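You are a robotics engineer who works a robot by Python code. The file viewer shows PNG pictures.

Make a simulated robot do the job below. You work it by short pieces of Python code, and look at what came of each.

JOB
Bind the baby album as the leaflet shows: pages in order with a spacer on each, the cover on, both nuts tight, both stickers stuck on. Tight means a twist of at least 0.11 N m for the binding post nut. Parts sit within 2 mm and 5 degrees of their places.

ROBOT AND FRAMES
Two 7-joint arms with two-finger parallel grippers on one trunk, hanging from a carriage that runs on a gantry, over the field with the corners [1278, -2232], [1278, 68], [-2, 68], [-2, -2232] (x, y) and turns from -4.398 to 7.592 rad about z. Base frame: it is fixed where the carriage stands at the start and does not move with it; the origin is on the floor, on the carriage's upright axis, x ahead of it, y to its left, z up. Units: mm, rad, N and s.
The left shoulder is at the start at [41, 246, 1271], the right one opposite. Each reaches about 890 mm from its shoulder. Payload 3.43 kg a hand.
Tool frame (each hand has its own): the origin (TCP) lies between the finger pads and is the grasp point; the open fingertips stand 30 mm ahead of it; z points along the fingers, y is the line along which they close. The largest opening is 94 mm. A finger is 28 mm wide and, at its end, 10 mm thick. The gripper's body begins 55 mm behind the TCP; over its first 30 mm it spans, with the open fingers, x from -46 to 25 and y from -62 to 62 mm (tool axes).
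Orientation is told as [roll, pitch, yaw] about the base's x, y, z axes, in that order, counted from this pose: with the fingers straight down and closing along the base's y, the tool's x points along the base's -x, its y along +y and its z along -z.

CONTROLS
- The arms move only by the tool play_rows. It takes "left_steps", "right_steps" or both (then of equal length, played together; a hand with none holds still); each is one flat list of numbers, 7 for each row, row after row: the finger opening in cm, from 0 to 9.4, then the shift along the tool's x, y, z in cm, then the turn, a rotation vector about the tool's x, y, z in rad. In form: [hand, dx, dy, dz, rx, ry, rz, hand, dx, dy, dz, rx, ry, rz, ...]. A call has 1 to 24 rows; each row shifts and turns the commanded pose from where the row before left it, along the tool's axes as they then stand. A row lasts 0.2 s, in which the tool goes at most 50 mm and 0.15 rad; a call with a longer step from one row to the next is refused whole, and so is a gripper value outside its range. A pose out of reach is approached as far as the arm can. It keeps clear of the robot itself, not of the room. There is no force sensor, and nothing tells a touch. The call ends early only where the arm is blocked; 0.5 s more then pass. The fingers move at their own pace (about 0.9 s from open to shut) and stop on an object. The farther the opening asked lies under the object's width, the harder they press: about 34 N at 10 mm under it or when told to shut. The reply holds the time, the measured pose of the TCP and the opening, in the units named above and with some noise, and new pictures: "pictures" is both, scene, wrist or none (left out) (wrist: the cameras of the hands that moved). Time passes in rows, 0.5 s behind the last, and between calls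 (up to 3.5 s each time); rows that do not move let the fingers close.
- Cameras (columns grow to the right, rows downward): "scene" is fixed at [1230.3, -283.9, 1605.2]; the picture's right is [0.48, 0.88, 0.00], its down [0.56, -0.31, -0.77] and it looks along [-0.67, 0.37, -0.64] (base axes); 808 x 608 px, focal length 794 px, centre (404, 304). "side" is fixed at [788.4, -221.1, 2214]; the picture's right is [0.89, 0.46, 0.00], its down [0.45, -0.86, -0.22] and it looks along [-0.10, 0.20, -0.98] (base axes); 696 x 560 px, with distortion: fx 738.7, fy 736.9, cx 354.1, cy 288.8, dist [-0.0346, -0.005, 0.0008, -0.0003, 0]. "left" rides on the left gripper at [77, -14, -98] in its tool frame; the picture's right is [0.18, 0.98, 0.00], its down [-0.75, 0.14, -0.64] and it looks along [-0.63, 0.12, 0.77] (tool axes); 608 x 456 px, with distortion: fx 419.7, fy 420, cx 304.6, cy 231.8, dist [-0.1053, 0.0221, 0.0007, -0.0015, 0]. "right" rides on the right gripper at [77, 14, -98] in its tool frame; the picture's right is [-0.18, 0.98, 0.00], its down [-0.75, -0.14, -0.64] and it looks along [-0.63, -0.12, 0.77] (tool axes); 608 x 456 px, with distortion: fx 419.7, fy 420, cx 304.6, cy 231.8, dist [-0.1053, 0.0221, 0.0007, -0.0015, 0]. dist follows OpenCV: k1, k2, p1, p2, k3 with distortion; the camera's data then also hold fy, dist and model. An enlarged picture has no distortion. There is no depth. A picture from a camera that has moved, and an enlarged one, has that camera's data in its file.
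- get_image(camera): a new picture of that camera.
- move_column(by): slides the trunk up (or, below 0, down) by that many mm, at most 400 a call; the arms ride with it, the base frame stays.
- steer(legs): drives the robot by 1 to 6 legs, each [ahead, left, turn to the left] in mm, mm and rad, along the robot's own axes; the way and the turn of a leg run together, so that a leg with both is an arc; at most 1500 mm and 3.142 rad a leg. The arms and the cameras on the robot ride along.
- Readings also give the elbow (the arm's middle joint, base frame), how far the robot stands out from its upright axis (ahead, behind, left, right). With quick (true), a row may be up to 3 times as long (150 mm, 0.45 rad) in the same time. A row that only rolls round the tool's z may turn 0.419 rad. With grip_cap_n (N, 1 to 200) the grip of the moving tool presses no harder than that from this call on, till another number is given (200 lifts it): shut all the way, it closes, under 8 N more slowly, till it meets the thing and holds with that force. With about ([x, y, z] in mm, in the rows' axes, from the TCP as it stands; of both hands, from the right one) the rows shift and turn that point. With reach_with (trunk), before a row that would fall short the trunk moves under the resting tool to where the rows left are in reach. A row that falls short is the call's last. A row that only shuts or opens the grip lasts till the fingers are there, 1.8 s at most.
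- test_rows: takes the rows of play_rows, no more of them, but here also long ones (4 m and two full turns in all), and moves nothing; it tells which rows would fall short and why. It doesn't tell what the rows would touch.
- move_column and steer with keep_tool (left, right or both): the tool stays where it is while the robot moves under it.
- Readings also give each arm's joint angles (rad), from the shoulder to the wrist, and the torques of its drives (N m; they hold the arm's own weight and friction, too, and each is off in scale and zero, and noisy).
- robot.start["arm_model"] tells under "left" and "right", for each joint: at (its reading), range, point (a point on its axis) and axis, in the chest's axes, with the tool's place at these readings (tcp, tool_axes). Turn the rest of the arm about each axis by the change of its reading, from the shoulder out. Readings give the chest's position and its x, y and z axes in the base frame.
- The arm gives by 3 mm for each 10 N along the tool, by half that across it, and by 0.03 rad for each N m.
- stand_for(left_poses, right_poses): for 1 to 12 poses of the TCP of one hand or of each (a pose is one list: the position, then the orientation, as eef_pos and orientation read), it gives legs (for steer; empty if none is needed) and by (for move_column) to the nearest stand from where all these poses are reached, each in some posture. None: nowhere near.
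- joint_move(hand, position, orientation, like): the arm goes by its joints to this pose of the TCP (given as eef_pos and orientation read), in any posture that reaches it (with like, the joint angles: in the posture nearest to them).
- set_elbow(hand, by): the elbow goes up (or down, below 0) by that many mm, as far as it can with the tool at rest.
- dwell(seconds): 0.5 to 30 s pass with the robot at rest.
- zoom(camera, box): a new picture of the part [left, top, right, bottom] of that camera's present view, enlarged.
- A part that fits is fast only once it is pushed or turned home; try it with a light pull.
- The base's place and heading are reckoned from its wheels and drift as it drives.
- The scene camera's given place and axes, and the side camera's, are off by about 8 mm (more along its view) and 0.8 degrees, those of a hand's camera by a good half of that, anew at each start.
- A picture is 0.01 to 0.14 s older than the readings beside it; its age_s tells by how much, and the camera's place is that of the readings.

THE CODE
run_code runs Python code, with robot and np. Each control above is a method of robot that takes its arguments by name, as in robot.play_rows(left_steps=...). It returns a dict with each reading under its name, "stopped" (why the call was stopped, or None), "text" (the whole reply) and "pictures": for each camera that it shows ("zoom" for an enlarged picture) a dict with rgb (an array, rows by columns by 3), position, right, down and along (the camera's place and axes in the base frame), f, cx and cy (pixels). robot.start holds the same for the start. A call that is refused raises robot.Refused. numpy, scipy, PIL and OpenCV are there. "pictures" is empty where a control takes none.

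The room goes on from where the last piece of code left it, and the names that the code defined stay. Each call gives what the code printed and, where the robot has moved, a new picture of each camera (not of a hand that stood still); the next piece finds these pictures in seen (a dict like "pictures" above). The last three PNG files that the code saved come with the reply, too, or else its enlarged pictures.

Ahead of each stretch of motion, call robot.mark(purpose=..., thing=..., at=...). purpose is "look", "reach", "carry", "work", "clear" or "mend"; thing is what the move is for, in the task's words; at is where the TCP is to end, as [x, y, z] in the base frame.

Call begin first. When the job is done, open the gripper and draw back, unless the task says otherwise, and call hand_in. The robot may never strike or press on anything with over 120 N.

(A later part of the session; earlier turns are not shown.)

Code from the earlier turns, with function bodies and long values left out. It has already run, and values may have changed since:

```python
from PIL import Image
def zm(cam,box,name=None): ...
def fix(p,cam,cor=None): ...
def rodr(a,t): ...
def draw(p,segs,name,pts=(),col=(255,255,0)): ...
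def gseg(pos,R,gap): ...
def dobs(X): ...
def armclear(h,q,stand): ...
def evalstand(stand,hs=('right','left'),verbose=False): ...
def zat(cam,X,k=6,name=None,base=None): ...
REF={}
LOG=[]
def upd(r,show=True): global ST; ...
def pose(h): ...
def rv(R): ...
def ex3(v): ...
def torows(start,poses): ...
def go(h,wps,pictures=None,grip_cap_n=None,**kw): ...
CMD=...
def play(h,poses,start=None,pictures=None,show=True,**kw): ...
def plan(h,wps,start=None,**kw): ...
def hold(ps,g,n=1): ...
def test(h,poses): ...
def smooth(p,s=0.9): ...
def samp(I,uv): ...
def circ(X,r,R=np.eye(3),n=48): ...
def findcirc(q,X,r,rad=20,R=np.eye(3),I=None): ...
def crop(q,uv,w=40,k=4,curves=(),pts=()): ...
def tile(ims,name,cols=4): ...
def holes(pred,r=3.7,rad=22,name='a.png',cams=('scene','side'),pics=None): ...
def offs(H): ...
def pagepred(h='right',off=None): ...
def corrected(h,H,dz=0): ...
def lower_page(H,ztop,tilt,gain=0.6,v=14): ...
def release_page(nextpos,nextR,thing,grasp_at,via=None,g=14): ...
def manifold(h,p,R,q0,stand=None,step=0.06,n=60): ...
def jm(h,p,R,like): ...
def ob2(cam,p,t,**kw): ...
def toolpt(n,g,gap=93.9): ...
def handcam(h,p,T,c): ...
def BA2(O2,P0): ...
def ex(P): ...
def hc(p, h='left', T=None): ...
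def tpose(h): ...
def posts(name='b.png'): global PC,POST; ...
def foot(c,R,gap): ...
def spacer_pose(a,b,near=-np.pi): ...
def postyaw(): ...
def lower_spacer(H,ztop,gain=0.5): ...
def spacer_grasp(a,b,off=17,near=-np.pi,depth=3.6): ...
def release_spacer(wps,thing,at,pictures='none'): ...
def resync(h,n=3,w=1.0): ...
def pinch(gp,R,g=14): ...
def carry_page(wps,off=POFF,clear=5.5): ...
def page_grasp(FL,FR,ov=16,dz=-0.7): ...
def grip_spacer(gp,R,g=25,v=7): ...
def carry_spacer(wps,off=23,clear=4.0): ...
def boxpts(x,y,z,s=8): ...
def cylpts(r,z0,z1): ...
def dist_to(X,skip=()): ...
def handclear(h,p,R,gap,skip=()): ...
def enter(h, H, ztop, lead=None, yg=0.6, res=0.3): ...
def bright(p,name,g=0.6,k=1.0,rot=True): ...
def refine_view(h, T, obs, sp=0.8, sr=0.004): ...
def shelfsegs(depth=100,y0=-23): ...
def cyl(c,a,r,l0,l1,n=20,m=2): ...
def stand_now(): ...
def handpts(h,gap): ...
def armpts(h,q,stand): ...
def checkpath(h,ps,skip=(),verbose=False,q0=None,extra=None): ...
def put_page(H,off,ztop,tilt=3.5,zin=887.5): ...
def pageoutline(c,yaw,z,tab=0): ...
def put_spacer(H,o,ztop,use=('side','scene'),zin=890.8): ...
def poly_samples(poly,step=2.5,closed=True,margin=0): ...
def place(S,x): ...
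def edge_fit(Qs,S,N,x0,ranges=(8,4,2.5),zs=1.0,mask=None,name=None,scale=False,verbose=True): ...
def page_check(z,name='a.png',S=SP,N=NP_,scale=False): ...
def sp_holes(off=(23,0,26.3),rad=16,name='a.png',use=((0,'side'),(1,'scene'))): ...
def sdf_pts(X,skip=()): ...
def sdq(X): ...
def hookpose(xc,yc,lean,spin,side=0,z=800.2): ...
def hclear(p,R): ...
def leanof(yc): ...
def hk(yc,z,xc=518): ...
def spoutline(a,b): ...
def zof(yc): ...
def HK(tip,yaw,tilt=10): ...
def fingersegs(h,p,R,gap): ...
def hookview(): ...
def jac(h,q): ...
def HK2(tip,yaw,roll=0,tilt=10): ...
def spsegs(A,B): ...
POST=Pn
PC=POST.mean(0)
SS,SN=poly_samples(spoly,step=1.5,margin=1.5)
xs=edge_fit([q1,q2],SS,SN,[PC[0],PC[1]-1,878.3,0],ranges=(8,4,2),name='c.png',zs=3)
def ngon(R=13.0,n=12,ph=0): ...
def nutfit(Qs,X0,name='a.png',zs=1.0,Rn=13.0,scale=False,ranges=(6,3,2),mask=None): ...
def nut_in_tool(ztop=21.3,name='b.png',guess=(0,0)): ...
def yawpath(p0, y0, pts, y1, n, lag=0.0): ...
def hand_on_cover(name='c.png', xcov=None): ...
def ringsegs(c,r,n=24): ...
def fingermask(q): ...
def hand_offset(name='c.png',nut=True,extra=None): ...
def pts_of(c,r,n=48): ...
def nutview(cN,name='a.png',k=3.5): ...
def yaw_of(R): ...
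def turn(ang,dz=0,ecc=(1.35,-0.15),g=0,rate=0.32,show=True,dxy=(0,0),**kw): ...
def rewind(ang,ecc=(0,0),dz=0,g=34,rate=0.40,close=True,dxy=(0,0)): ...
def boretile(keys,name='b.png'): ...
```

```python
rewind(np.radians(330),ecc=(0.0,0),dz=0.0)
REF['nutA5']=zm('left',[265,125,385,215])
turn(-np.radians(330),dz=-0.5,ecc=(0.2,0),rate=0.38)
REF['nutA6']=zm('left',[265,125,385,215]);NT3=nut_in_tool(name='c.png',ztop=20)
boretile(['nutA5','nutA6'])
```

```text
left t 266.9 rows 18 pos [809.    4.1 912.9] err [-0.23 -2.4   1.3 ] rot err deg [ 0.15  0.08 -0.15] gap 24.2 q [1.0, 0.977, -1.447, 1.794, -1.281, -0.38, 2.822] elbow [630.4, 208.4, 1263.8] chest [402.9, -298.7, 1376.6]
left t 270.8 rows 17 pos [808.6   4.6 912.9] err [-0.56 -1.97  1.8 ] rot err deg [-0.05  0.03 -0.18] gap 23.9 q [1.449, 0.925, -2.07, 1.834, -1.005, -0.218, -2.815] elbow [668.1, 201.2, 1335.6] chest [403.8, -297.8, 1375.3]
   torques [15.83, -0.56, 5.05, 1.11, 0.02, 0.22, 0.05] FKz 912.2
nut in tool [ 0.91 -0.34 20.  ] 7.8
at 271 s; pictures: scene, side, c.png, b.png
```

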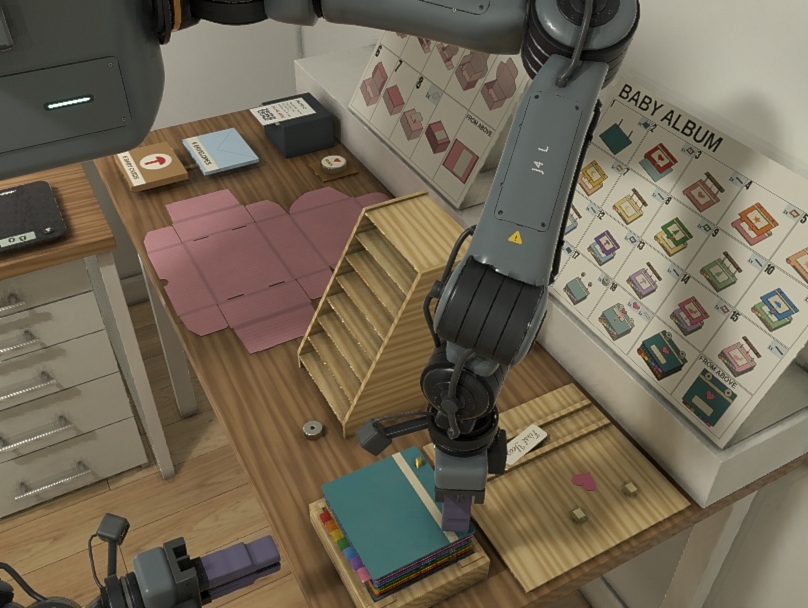

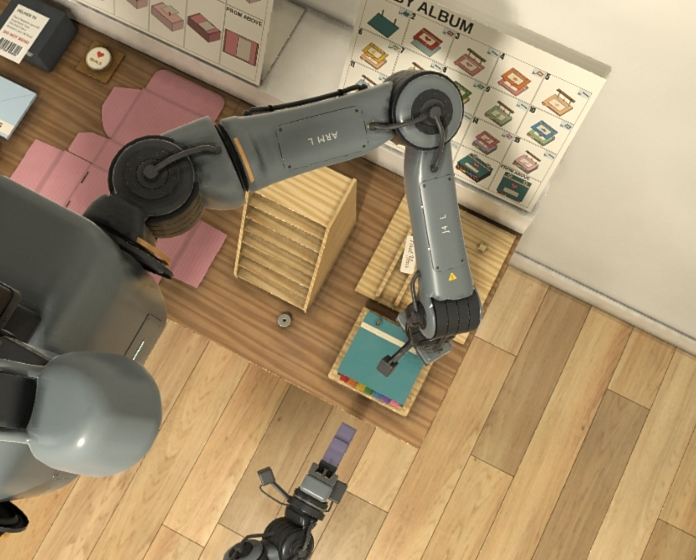

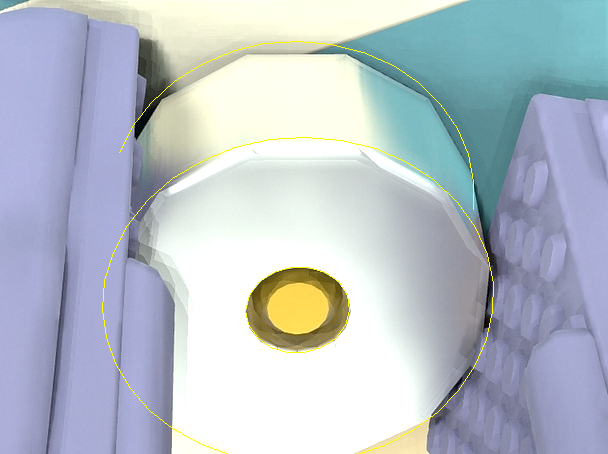

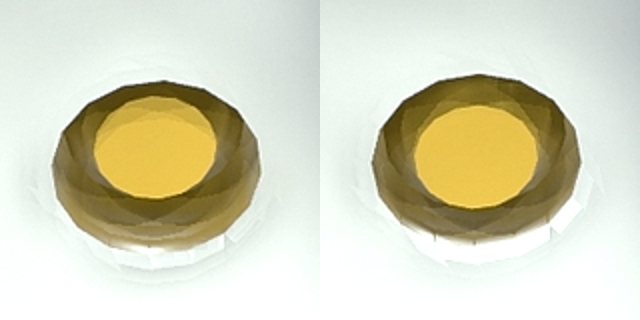

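```python
rewind(np.radians(330),ecc=(0.0,0),dz=0.0);print(ST['left_joint torques'])
REF['nutA7']=zm('left',[265,125,385,215])
turn(-np.radians(120),dz=-0.2,ecc=(0.2,0),rate=0.3)
REF['nutA8']=zm('left',[265,125,385,215]);NT3=nut_in_tool(name='c.png',ztop=21)
boretile(['nutA7','nutA8'])
Image.fromarray(np.uint8(np.clip((np.float32(REF['nutA7']['rgb'])/255)**0.8*1.7,0,1)*255)).save('a.png')
```

```text
left t 275.7 rows 18 pos [808.6   5.4 914.3] err [-0.56 -1.17  3.2 ] rot err deg [0.15 0.08 0.02] gap 24.2 q [0.995, 0.981, -1.436, 1.798, -1.292, -0.38, 2.827] elbow [628.4, 209.2, 1262.8] chest [404.2, -299.4, 1373.2]
[14.0, 3.35, 5.59, 2.66, -0.14, 0.13, 0.04]
left t 277.7 rows 8 pos [808.4   5.4 913.9] err [-0.58 -0.87  3.  ] rot err deg [-0.17  0.   -0.35] gap 24.2 q [1.143, 0.984, -1.644, 1.81, -1.197, -0.323, 0.759] elbow [638.7, 210.9, 1287.3] chest [403.3, -299.1, 1375.2]
   torques [14.62, 2.39, 4.95, 2.95, 0.02, 0.12, 0.02] FKz 912.8
nut in tool [ 1.13 -0.41 21.  ] 8.7
at 278 s; pictures: scene, left, side, c.png, b.png, a.png
```

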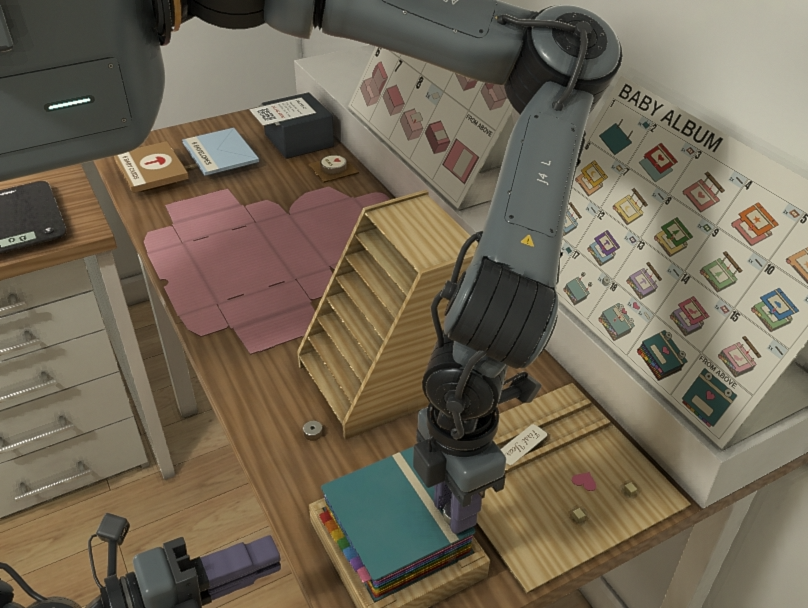

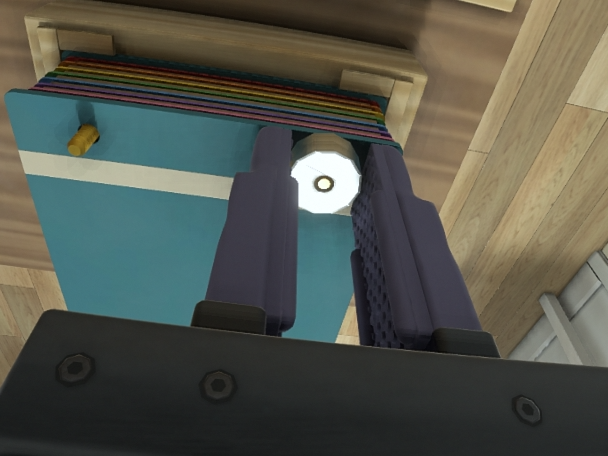

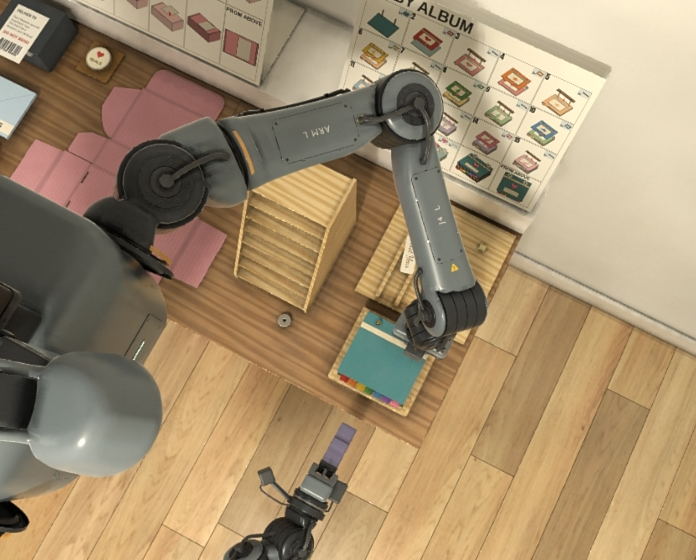

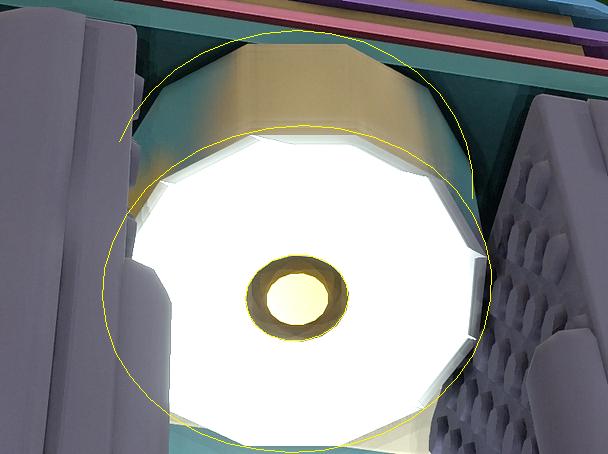

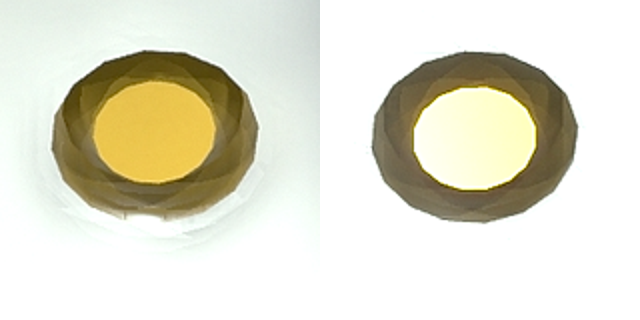

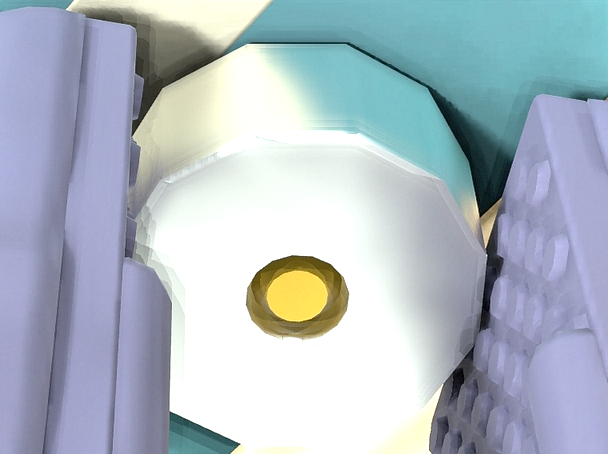

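```python
turn(-np.radians(105),dz=-0.2,ecc=(0.5,-0.2),rate=0.28)
REF['nutA9']=zm('left',[265,125,385,215]);NT3=nut_in_tool(name='c.png',ztop=21.5)
boretile(['nutA8','nutA9'])
cN=np.r_[POST[1][:2],890.4];q1=nutview(cN)
```

```text
left t 279.8 rows 8 pos [808.5   5.5 914. ] err [ 0.25 -1.22  3.3 ] rot err deg [ 0.06  0.22 -0.04] gap 24.2 q [1.293, 0.965, -1.847, 1.819, -1.115, -0.272, -1.028] elbow [654.7, 207.2, 1308.3] chest [403.1, -299.4, 1375.7]
   torques [15.2, 1.46, 5.66, 1.17, -0.12, -0.06, 0.02] FKz 913.5
nut in tool [ 0.84 -0.31 21.5 ] 7.3
at 280 s; pictures: scene, left, side, c.png, b.png, a.png
```

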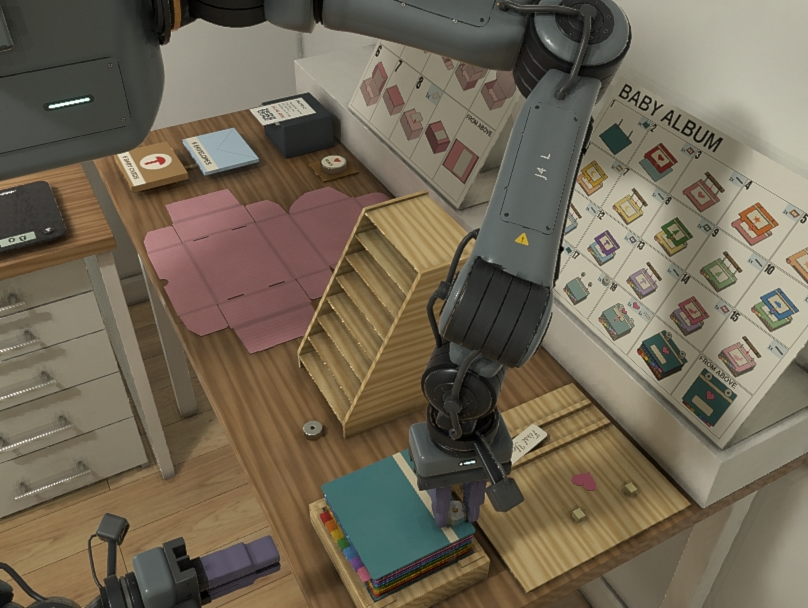

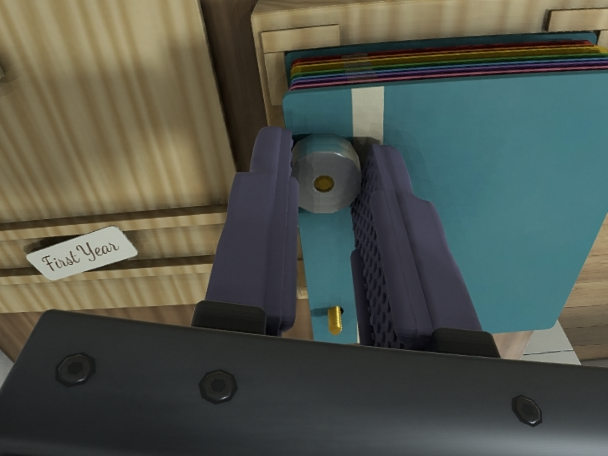

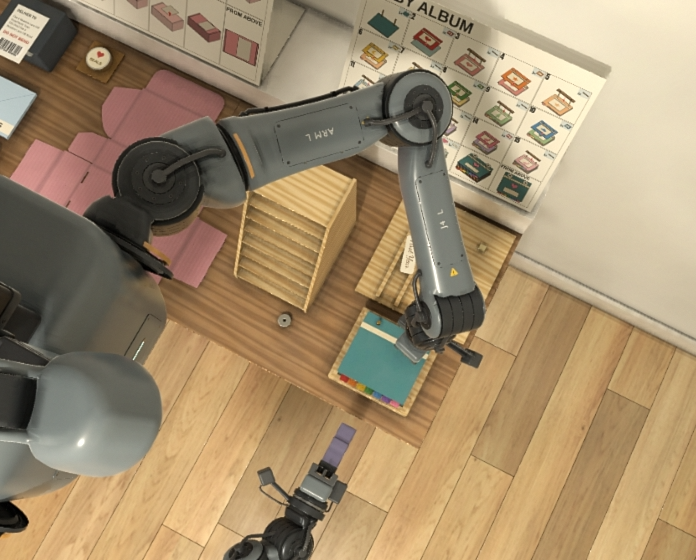

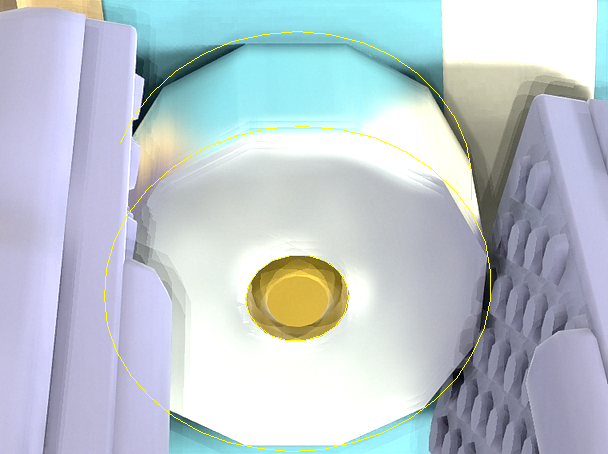

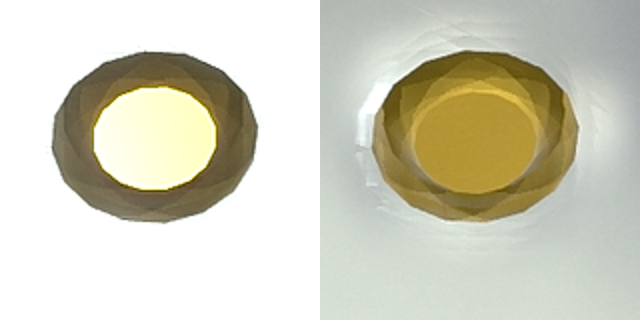

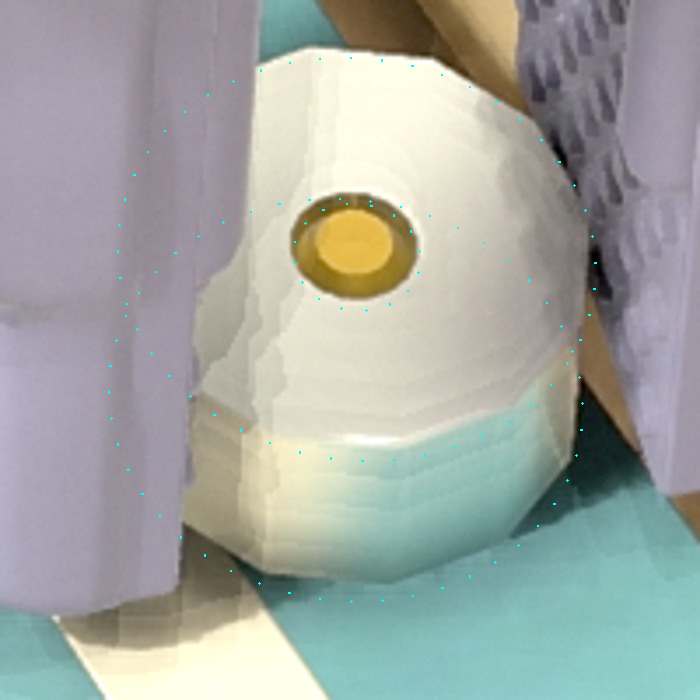

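```python
turn(-np.radians(105),dz=-0.1,ecc=(0.5,-0.2),rate=0.28)
REF['nutA10']=zm('left',[265,125,385,215]);NT3=nut_in_tool(name='c.png',ztop=22)
boretile(['nutA9','nutA10'])
```

```text
left t 281.8 rows 8 pos [807.9   4.9 913.8] err [-0.97 -2.41  3.2 ] rot err deg [-0.1   0.06 -0.07] gap 24.2 q [1.445, 0.93, -2.068, 1.834, -1.004, -0.218, -2.817] elbow [667.4, 202.7, 1331.4] chest [404.3, -299.0, 1377.1]
   torques [15.38, 0.74, 3.93, 0.66, -0.66, 0.01, -0.01] FKz 913.1
nut in tool [ 0.76 -0.28 22.  ] 7.8
at 282 s; pictures: scene, left, side, c.png, b.png
```

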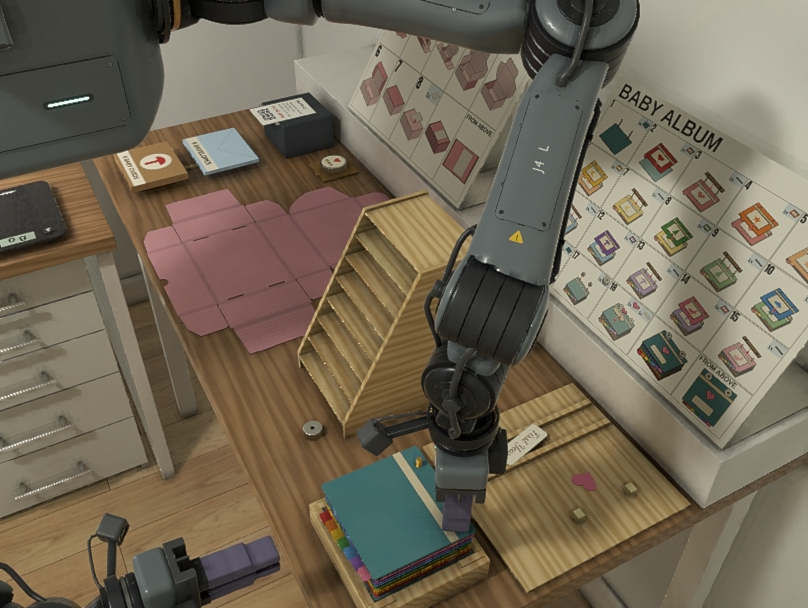

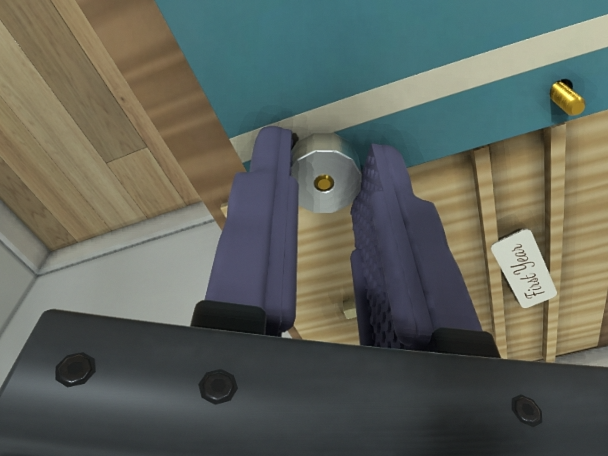

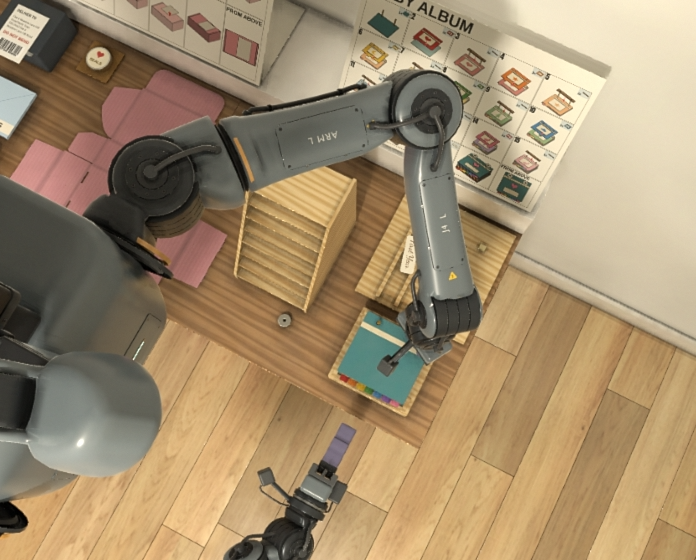

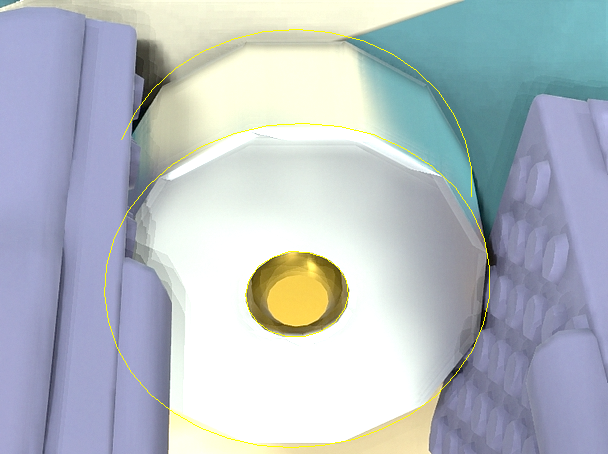

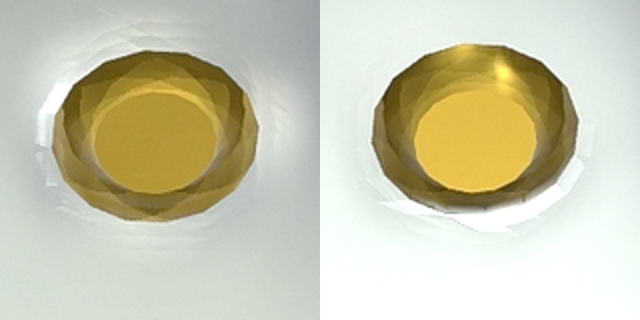

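```python
rewind(np.radians(330),ecc=(0.4,-0.2),dz=-0.8);print(ST['left_joint torques'])
REF['nutA11']=zm('left',[265,125,385,215])
turn(-np.radians(105),dz=-0.1,ecc=(0.0,0),rate=0.28)
REF['nutA12']=zm('left',[265,125,385,215]);NT3=nut_in_tool(name='c.png',ztop=22)
boretile(['nutA11','nutA12'])
Image.fromarray(np.uint8(np.clip((np.float32(REF['nutA11']['rgb'])/255)**0.8*1.7,0,1)*255)).save('a.png')
```

```text
left t 286.7 rows 18 pos [807.6   4.4 913.5] err [-1.24 -2.46  3.7 ] rot err deg [ 0.05  0.03 -0.09] gap 23.3 q [0.991, 0.983, -1.438, 1.796, -1.281, -0.382, 2.822] elbow [626.9, 210.1, 1260.9] chest [404.6, -297.3, 1375.7]
[13.02, 4.76, 5.01, 2.42, -0.47, -0.11, 0.04]
left t 288.7 rows 8 pos [807.4   5.3 912.3] err [-1.44 -1.56  2.6 ] rot err deg [-0.15 -0.1   0.12] gap 22.8 q [1.115, 0.988, -1.604, 1.812, -1.213, -0.335, 1.021] elbow [635.2, 211.0, 1279.5] chest [403.8, -298.2, 1373.2]
   torques [14.42, 2.83, 5.34, 3.03, 0.03, 0.19, -0.05] FKz 911.8
nut in tool [-0.  -0.2 22. ] 9.1
at 289 s; pictures: scene, left, side, c.png, b.png, a.png
```

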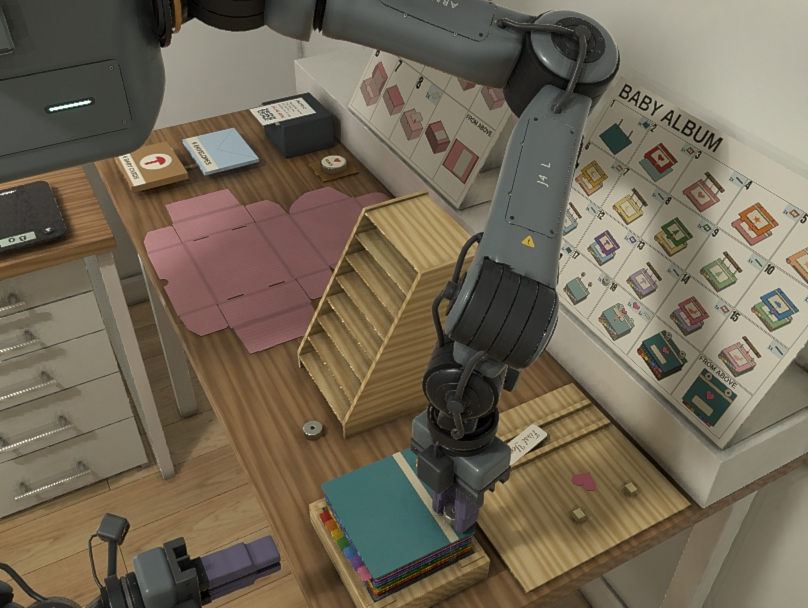

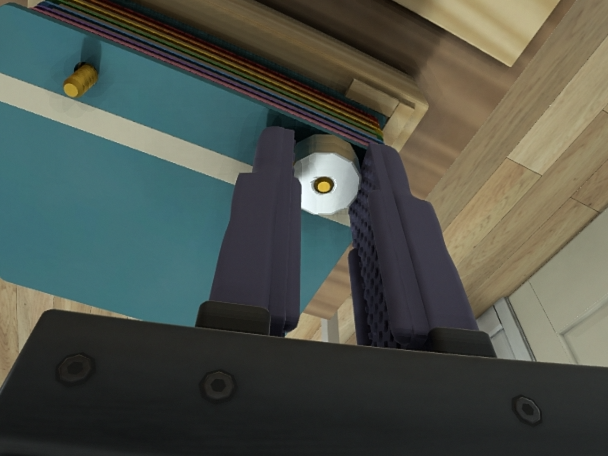

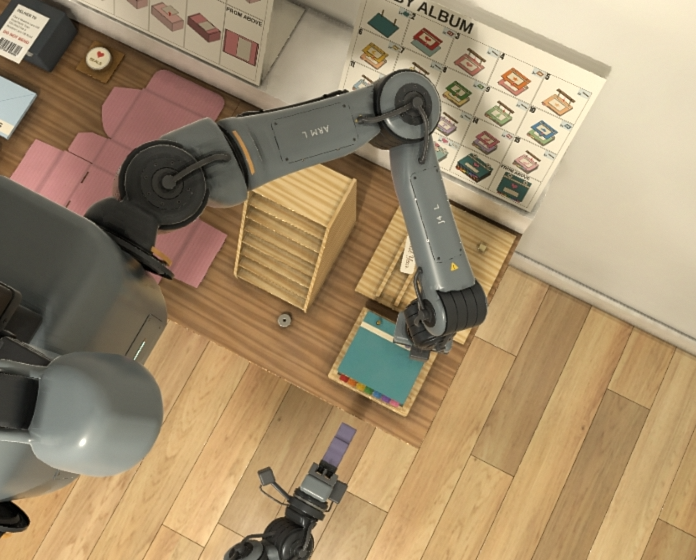

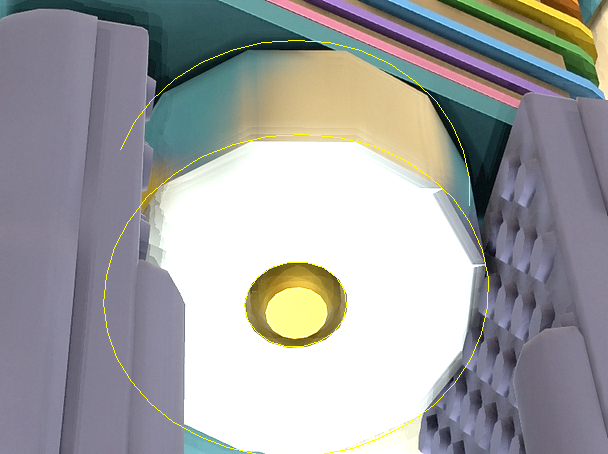

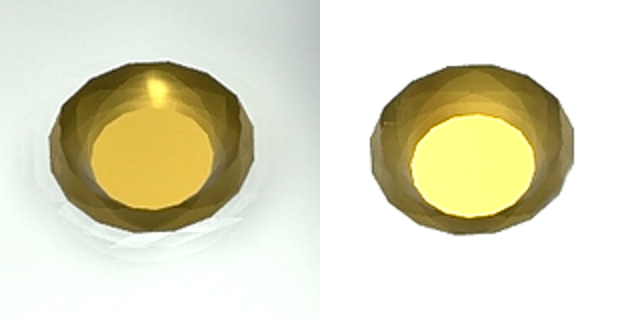

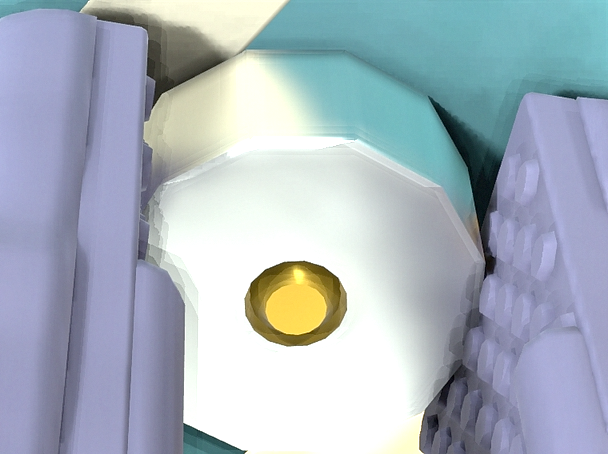

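```python
turn(-np.radians(75),dz=-0.0,ecc=(0.0,0),rate=0.22)
REF['nutA13']=zm('left',[265,125,385,215]);NT3=nut_in_tool(name='c.png',ztop=22)
boretile(['nutA12','nutA13'])
cN=np.r_[POST[1][:2],889.8];q1=nutview(cN)
```

```text
left t 290.7 rows 7 pos [807.9   4.9 913.4] err [-0.94 -1.96  3.7 ] rot err deg [0.04 0.16 0.06] gap 23.5 q [1.241, 0.974, -1.77, 1.82, -1.152, -0.291, -0.251] elbow [650.1, 208.7, 1296.4] chest [403.7, -298.5, 1372.8]
   torques [15.17, 1.88, 5.58, 1.66, -0.46, -0.04, -0.02] FKz 912.5
nut in tool [ 0.61 -0.25 22.  ] 7.1
at 291 s; pictures: scene, left, side, c.png, b.png, a.png
```

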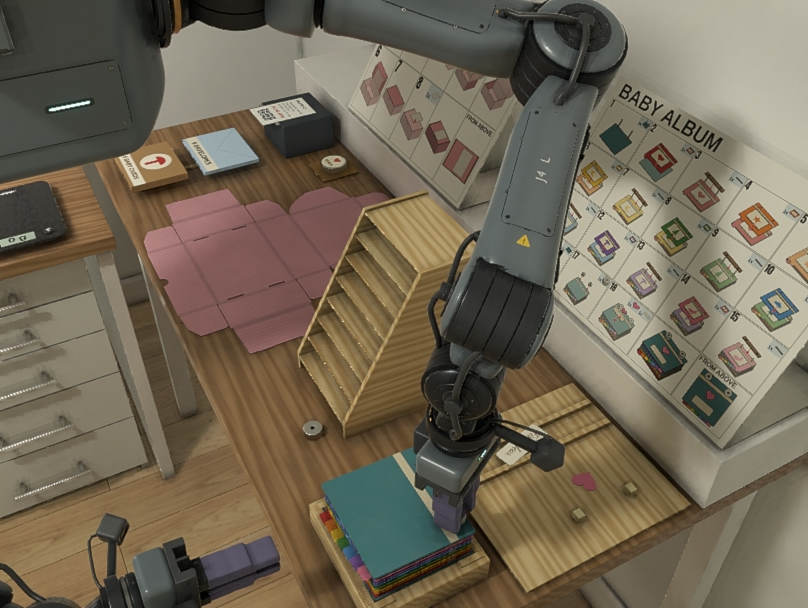

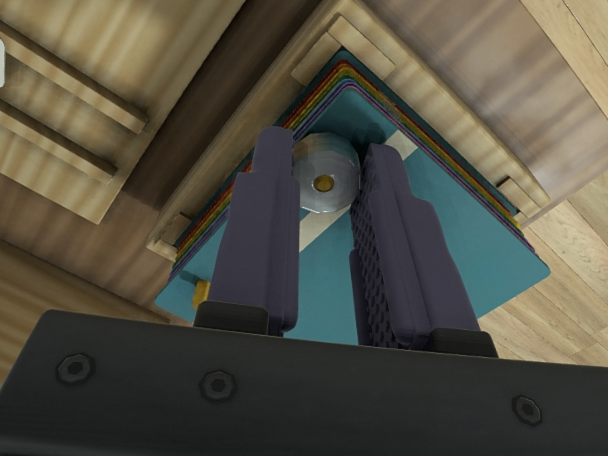

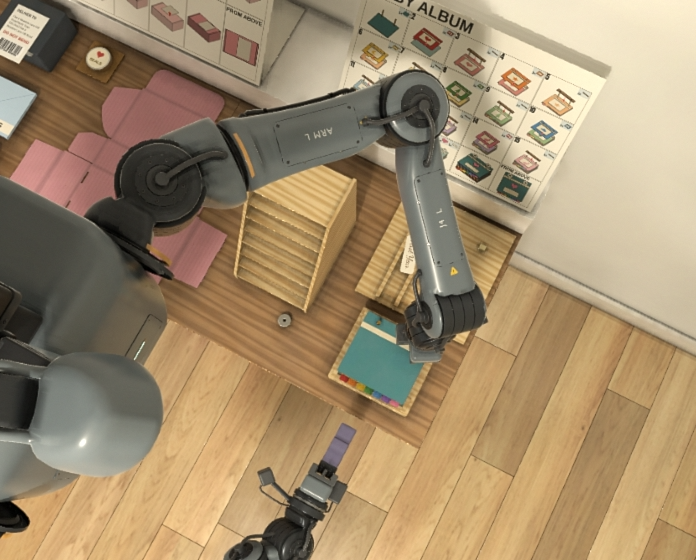

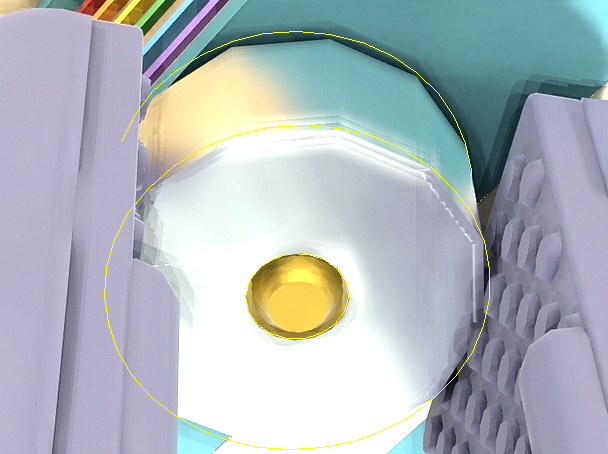

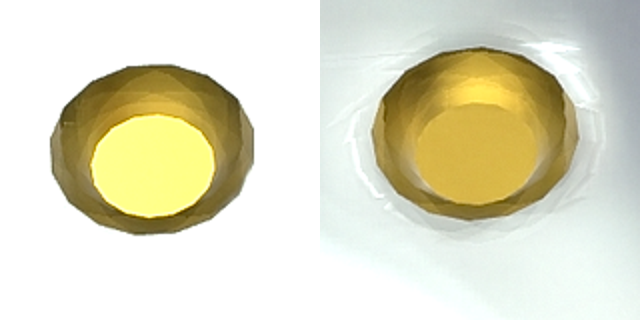

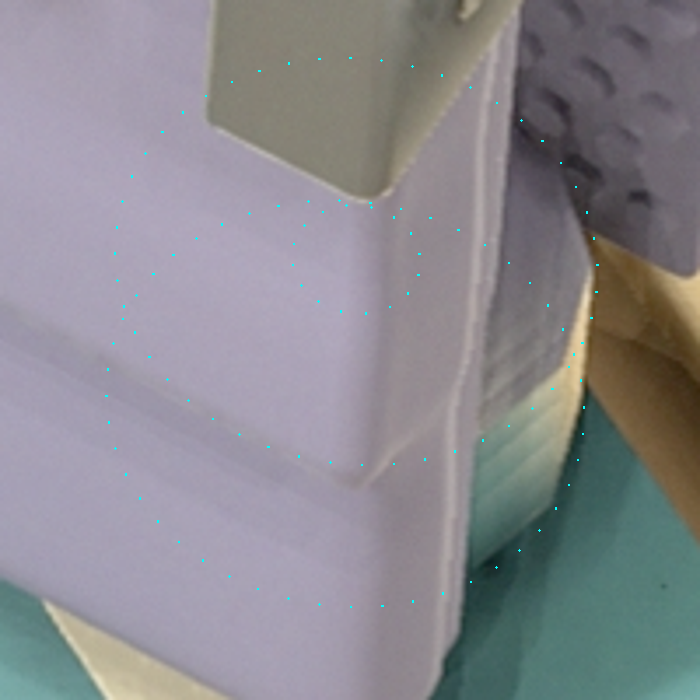

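```python
q1=fix(zat('scene',[800,-30,870],6,'a.png'),'scene');q2=fix(zat('side',PC+[0,-40,-12],6,'b.png'),'side')
qh=zm('left',[250,30,450,180],'c.png')
for lo,hi in ((-67,-35),(50,67)):
    m=(SS[:,0]>=lo)&(SS[:,0]<=hi)
    edge_fit([q1,q2],SS[m],SN[m],xs[:4],ranges=(4,2),zs=3)
print([ (L['time'],L['left_joint torques'][-1]) for L in LOG[-45:]])
```

```text
fit [766.41   5.46 878.52] yaw -0.38 scale [1.0, 1.0] n [0, 45] med res 0.06
  fit [766.65   5.74 878.02] yaw -0.35 scale [1.0, 1.0] n [19, 2] med res 0.05
[(187.7, 0.06), (190.8, 0.01), (192.0, 0.03), (192.8, 0.05), (195.1, 0.09), (198.0, -0.04), (199.9, 0.02), (202.5, 0.02), (204.1, -0.01), (205.8, 0.05), (207.9, 0.04), (209.1, 0.01), (211.1, -0.02), (212.8, 0.05), (216.2, 0.07), (219.1, -0.02), (221.2, 0.08), (224.3, 0.06), (225.6, -0.02), (226.7, 0.04), (228.6, 0.04), (230.5, 0.05), (232.6, 0.08), (233.8, 0.07), (235.0, 0.04), (235.8, 0.06), (238.3, -0.02), (241.0, 0.04), (244.9, 0.12), (246.4, -0.02), (247.2, 0.0), (248.1, 0.03), (250.9, 0.09), (252.8, -0.02), (257.9, 0.01), (261.7, 0.02), (266.9, 0.02), (270.8, 0.05), (275.7, 0.04), (277.7, 0.02), (279.8, 0.02), (281.8, -0.01), (286.7, 0.04), (288.7, -0.05), (290.7, -0.02)]
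at 291 s; pictures: a.png, b.png, c.png
```

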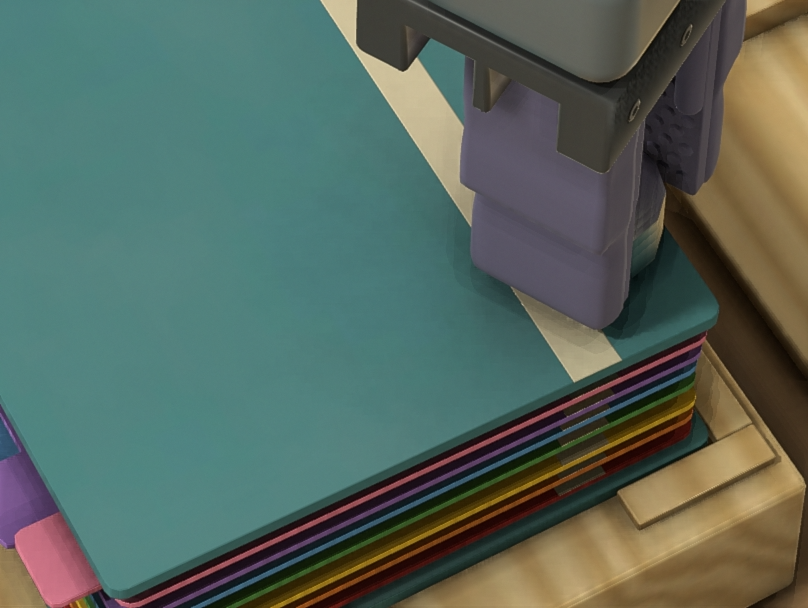

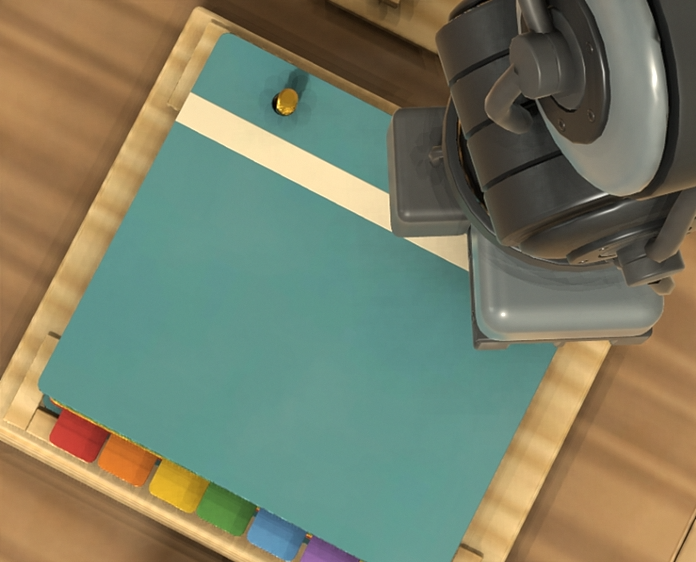

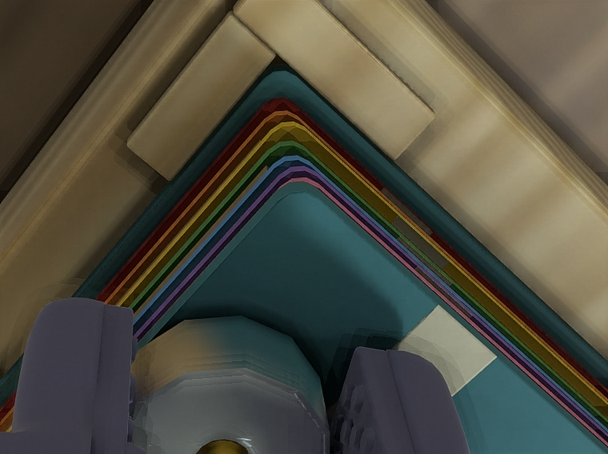

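```python
turn(-np.radians(45),dz=0.0,ecc=(0.3,-0.1),rate=0.16,grip_cap_n=15)
REF['nutA14']=zm('left',[265,125,385,215]);NT3=nut_in_tool(name='c.png',ztop=22.3)
boretile(['nutA13','nutA14'])
cN=np.r_[POST[1][:2],889.8];q1=nutview(cN)
```

```text
left t 292.6 rows 6 pos [808.1   4.9 913.1] err [-0.64 -2.18  3.4 ] rot err deg [-0.06  0.02  0.07] gap 22.6 q [1.285, 0.969, -1.831, 1.824, -1.122, -0.278, -1.026] elbow [654.8, 206.3, 1304.4] chest [403.8, -298.2, 1372.9]
   torques [14.99, 0.89, 4.8, 2.05, -0.01, 0.2, -0.23] FKz 912.5
nut in tool [ 0.18 -0.2  22.3 ] 6.7
at 293 s; pictures: scene, left, side, c.png, b.png, a.png
```

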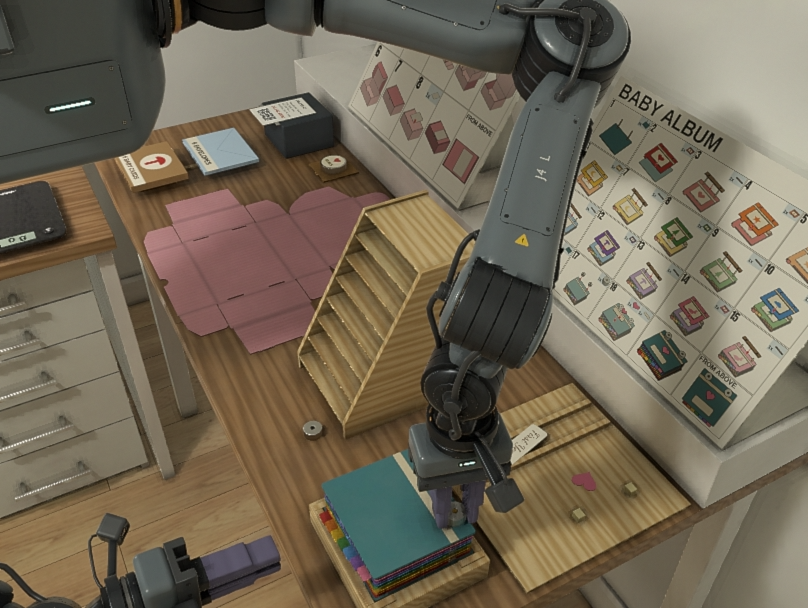

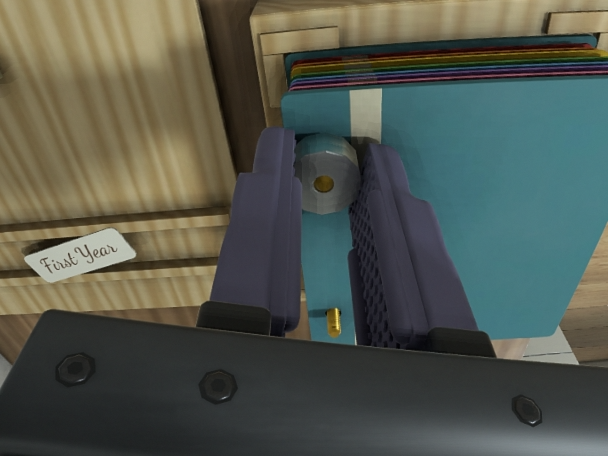

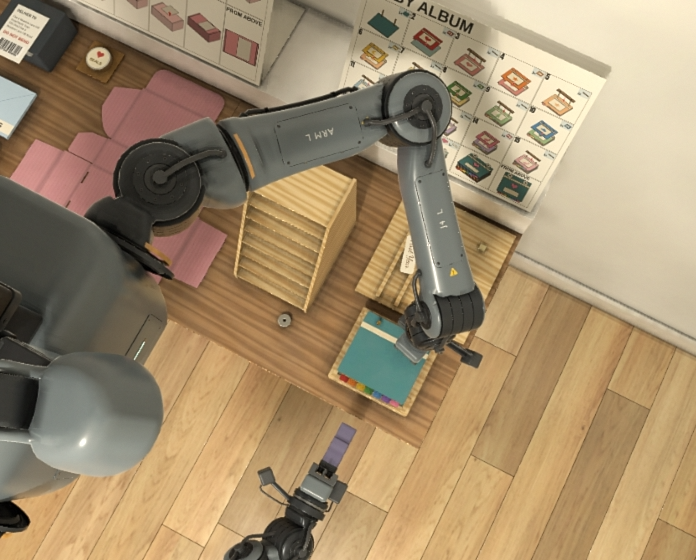

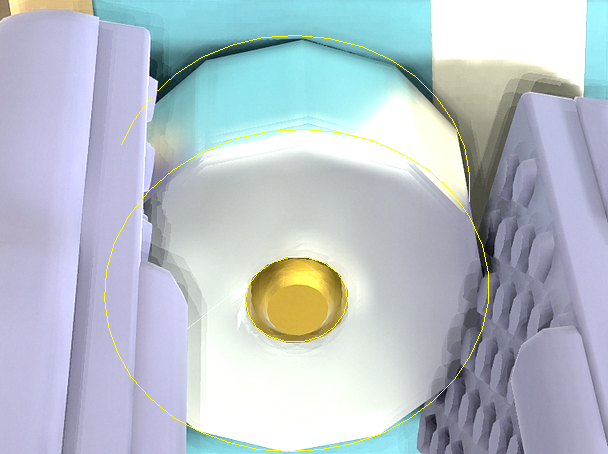

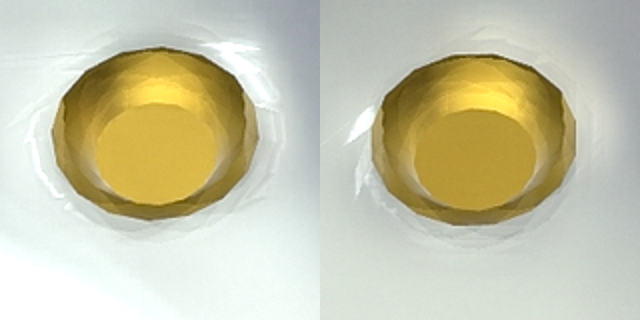

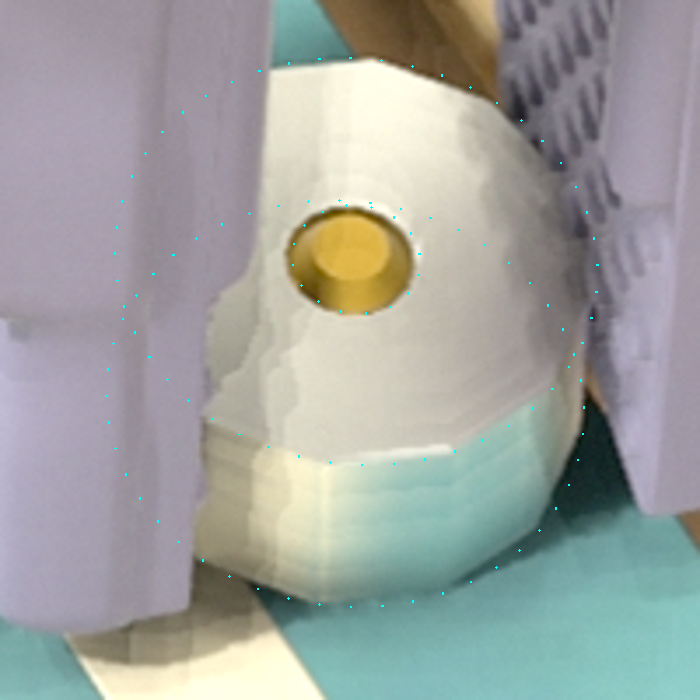

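```python
tq=[ST['left_joint torques'][-1]]
r=upd(robot.dwell(seconds=0.5),False);tq.append(r['left_joint torques'][-1]);print('q7 torque',tq)
N2=np.array([560.6,-60.3,811.86])
qa=fix(zat('scene',N2,6),'scene');qb=fix(zat('side',N2,6),'side')
xn=nutfit([qa,qb],N2,Rn=12.6,name='a.png')
y_now=yaw_of(CMD['left'][1]);print(np.degrees(y_now))
```

```text
q7 torque [-0.23, 0.04]
  fit [560.71 -60.42 811.53] yaw 23.11 scale [1.0, 1.0] n [48, 48] med res 0.25
164.1971575563178
at 293 s; pictures: scene, side, a.png
```

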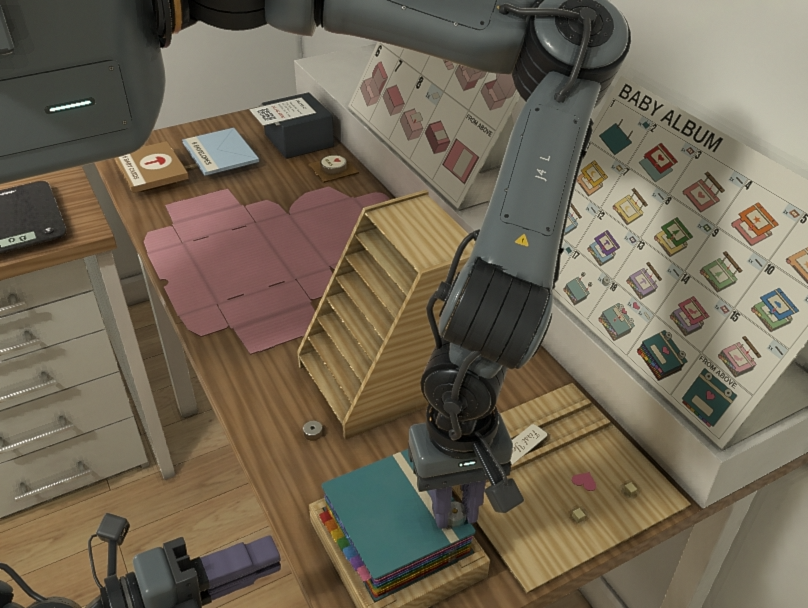

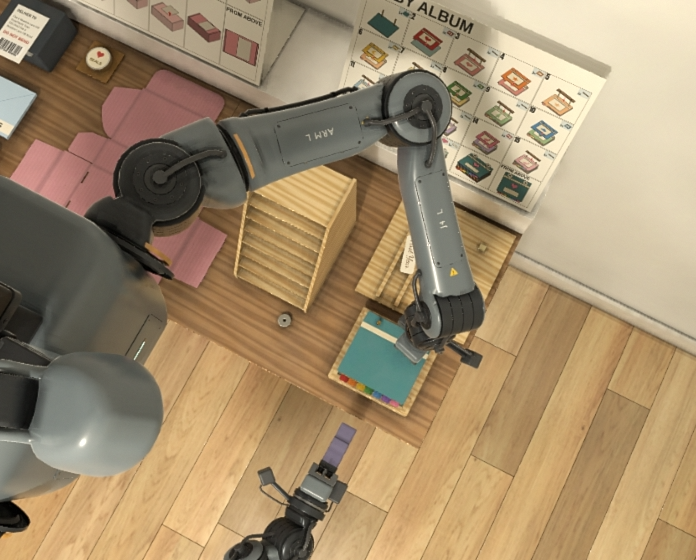

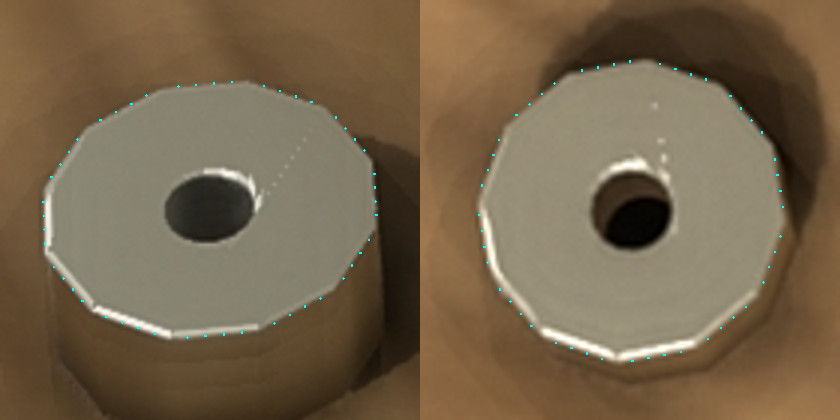

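```python
qa0=fix(zat('scene',np.r_[POST[1][:2],885],6),'scene')
turn(-np.radians(22),dz=0.0,ecc=(0.2,-0.1),rate=0.13,grip_cap_n=22)
REF['nutA15']=zm('left',[265,125,385,215]);NT3=nut_in_tool(name='c.png',ztop=22.3)
boretile(['nutA14','nutA15'])
cN=np.r_[POST[1][:2],889.8];q1=nutview(cN)
```

```text
left t 294.3 rows 4 pos [808.6   4.9 914.1] err [-0.14 -2.27  4.4 ] rot err deg [-0.19 -0.15  0.53] gap 22.5 q [1.314, 0.962, -1.881, 1.824, -1.091, -0.267, -1.398] elbow [655.7, 206.6, 1310.1] chest [404.8, -299.0, 1375.4]
   torques [14.05, 1.22, 4.09, 2.63, -0.51, 0.27, -0.27] FKz 912.1
nut in tool [ 0.24 -0.21 22.3 ] 7.0
at 294 s; pictures: scene, left, side, c.png, b.png, a.png
```

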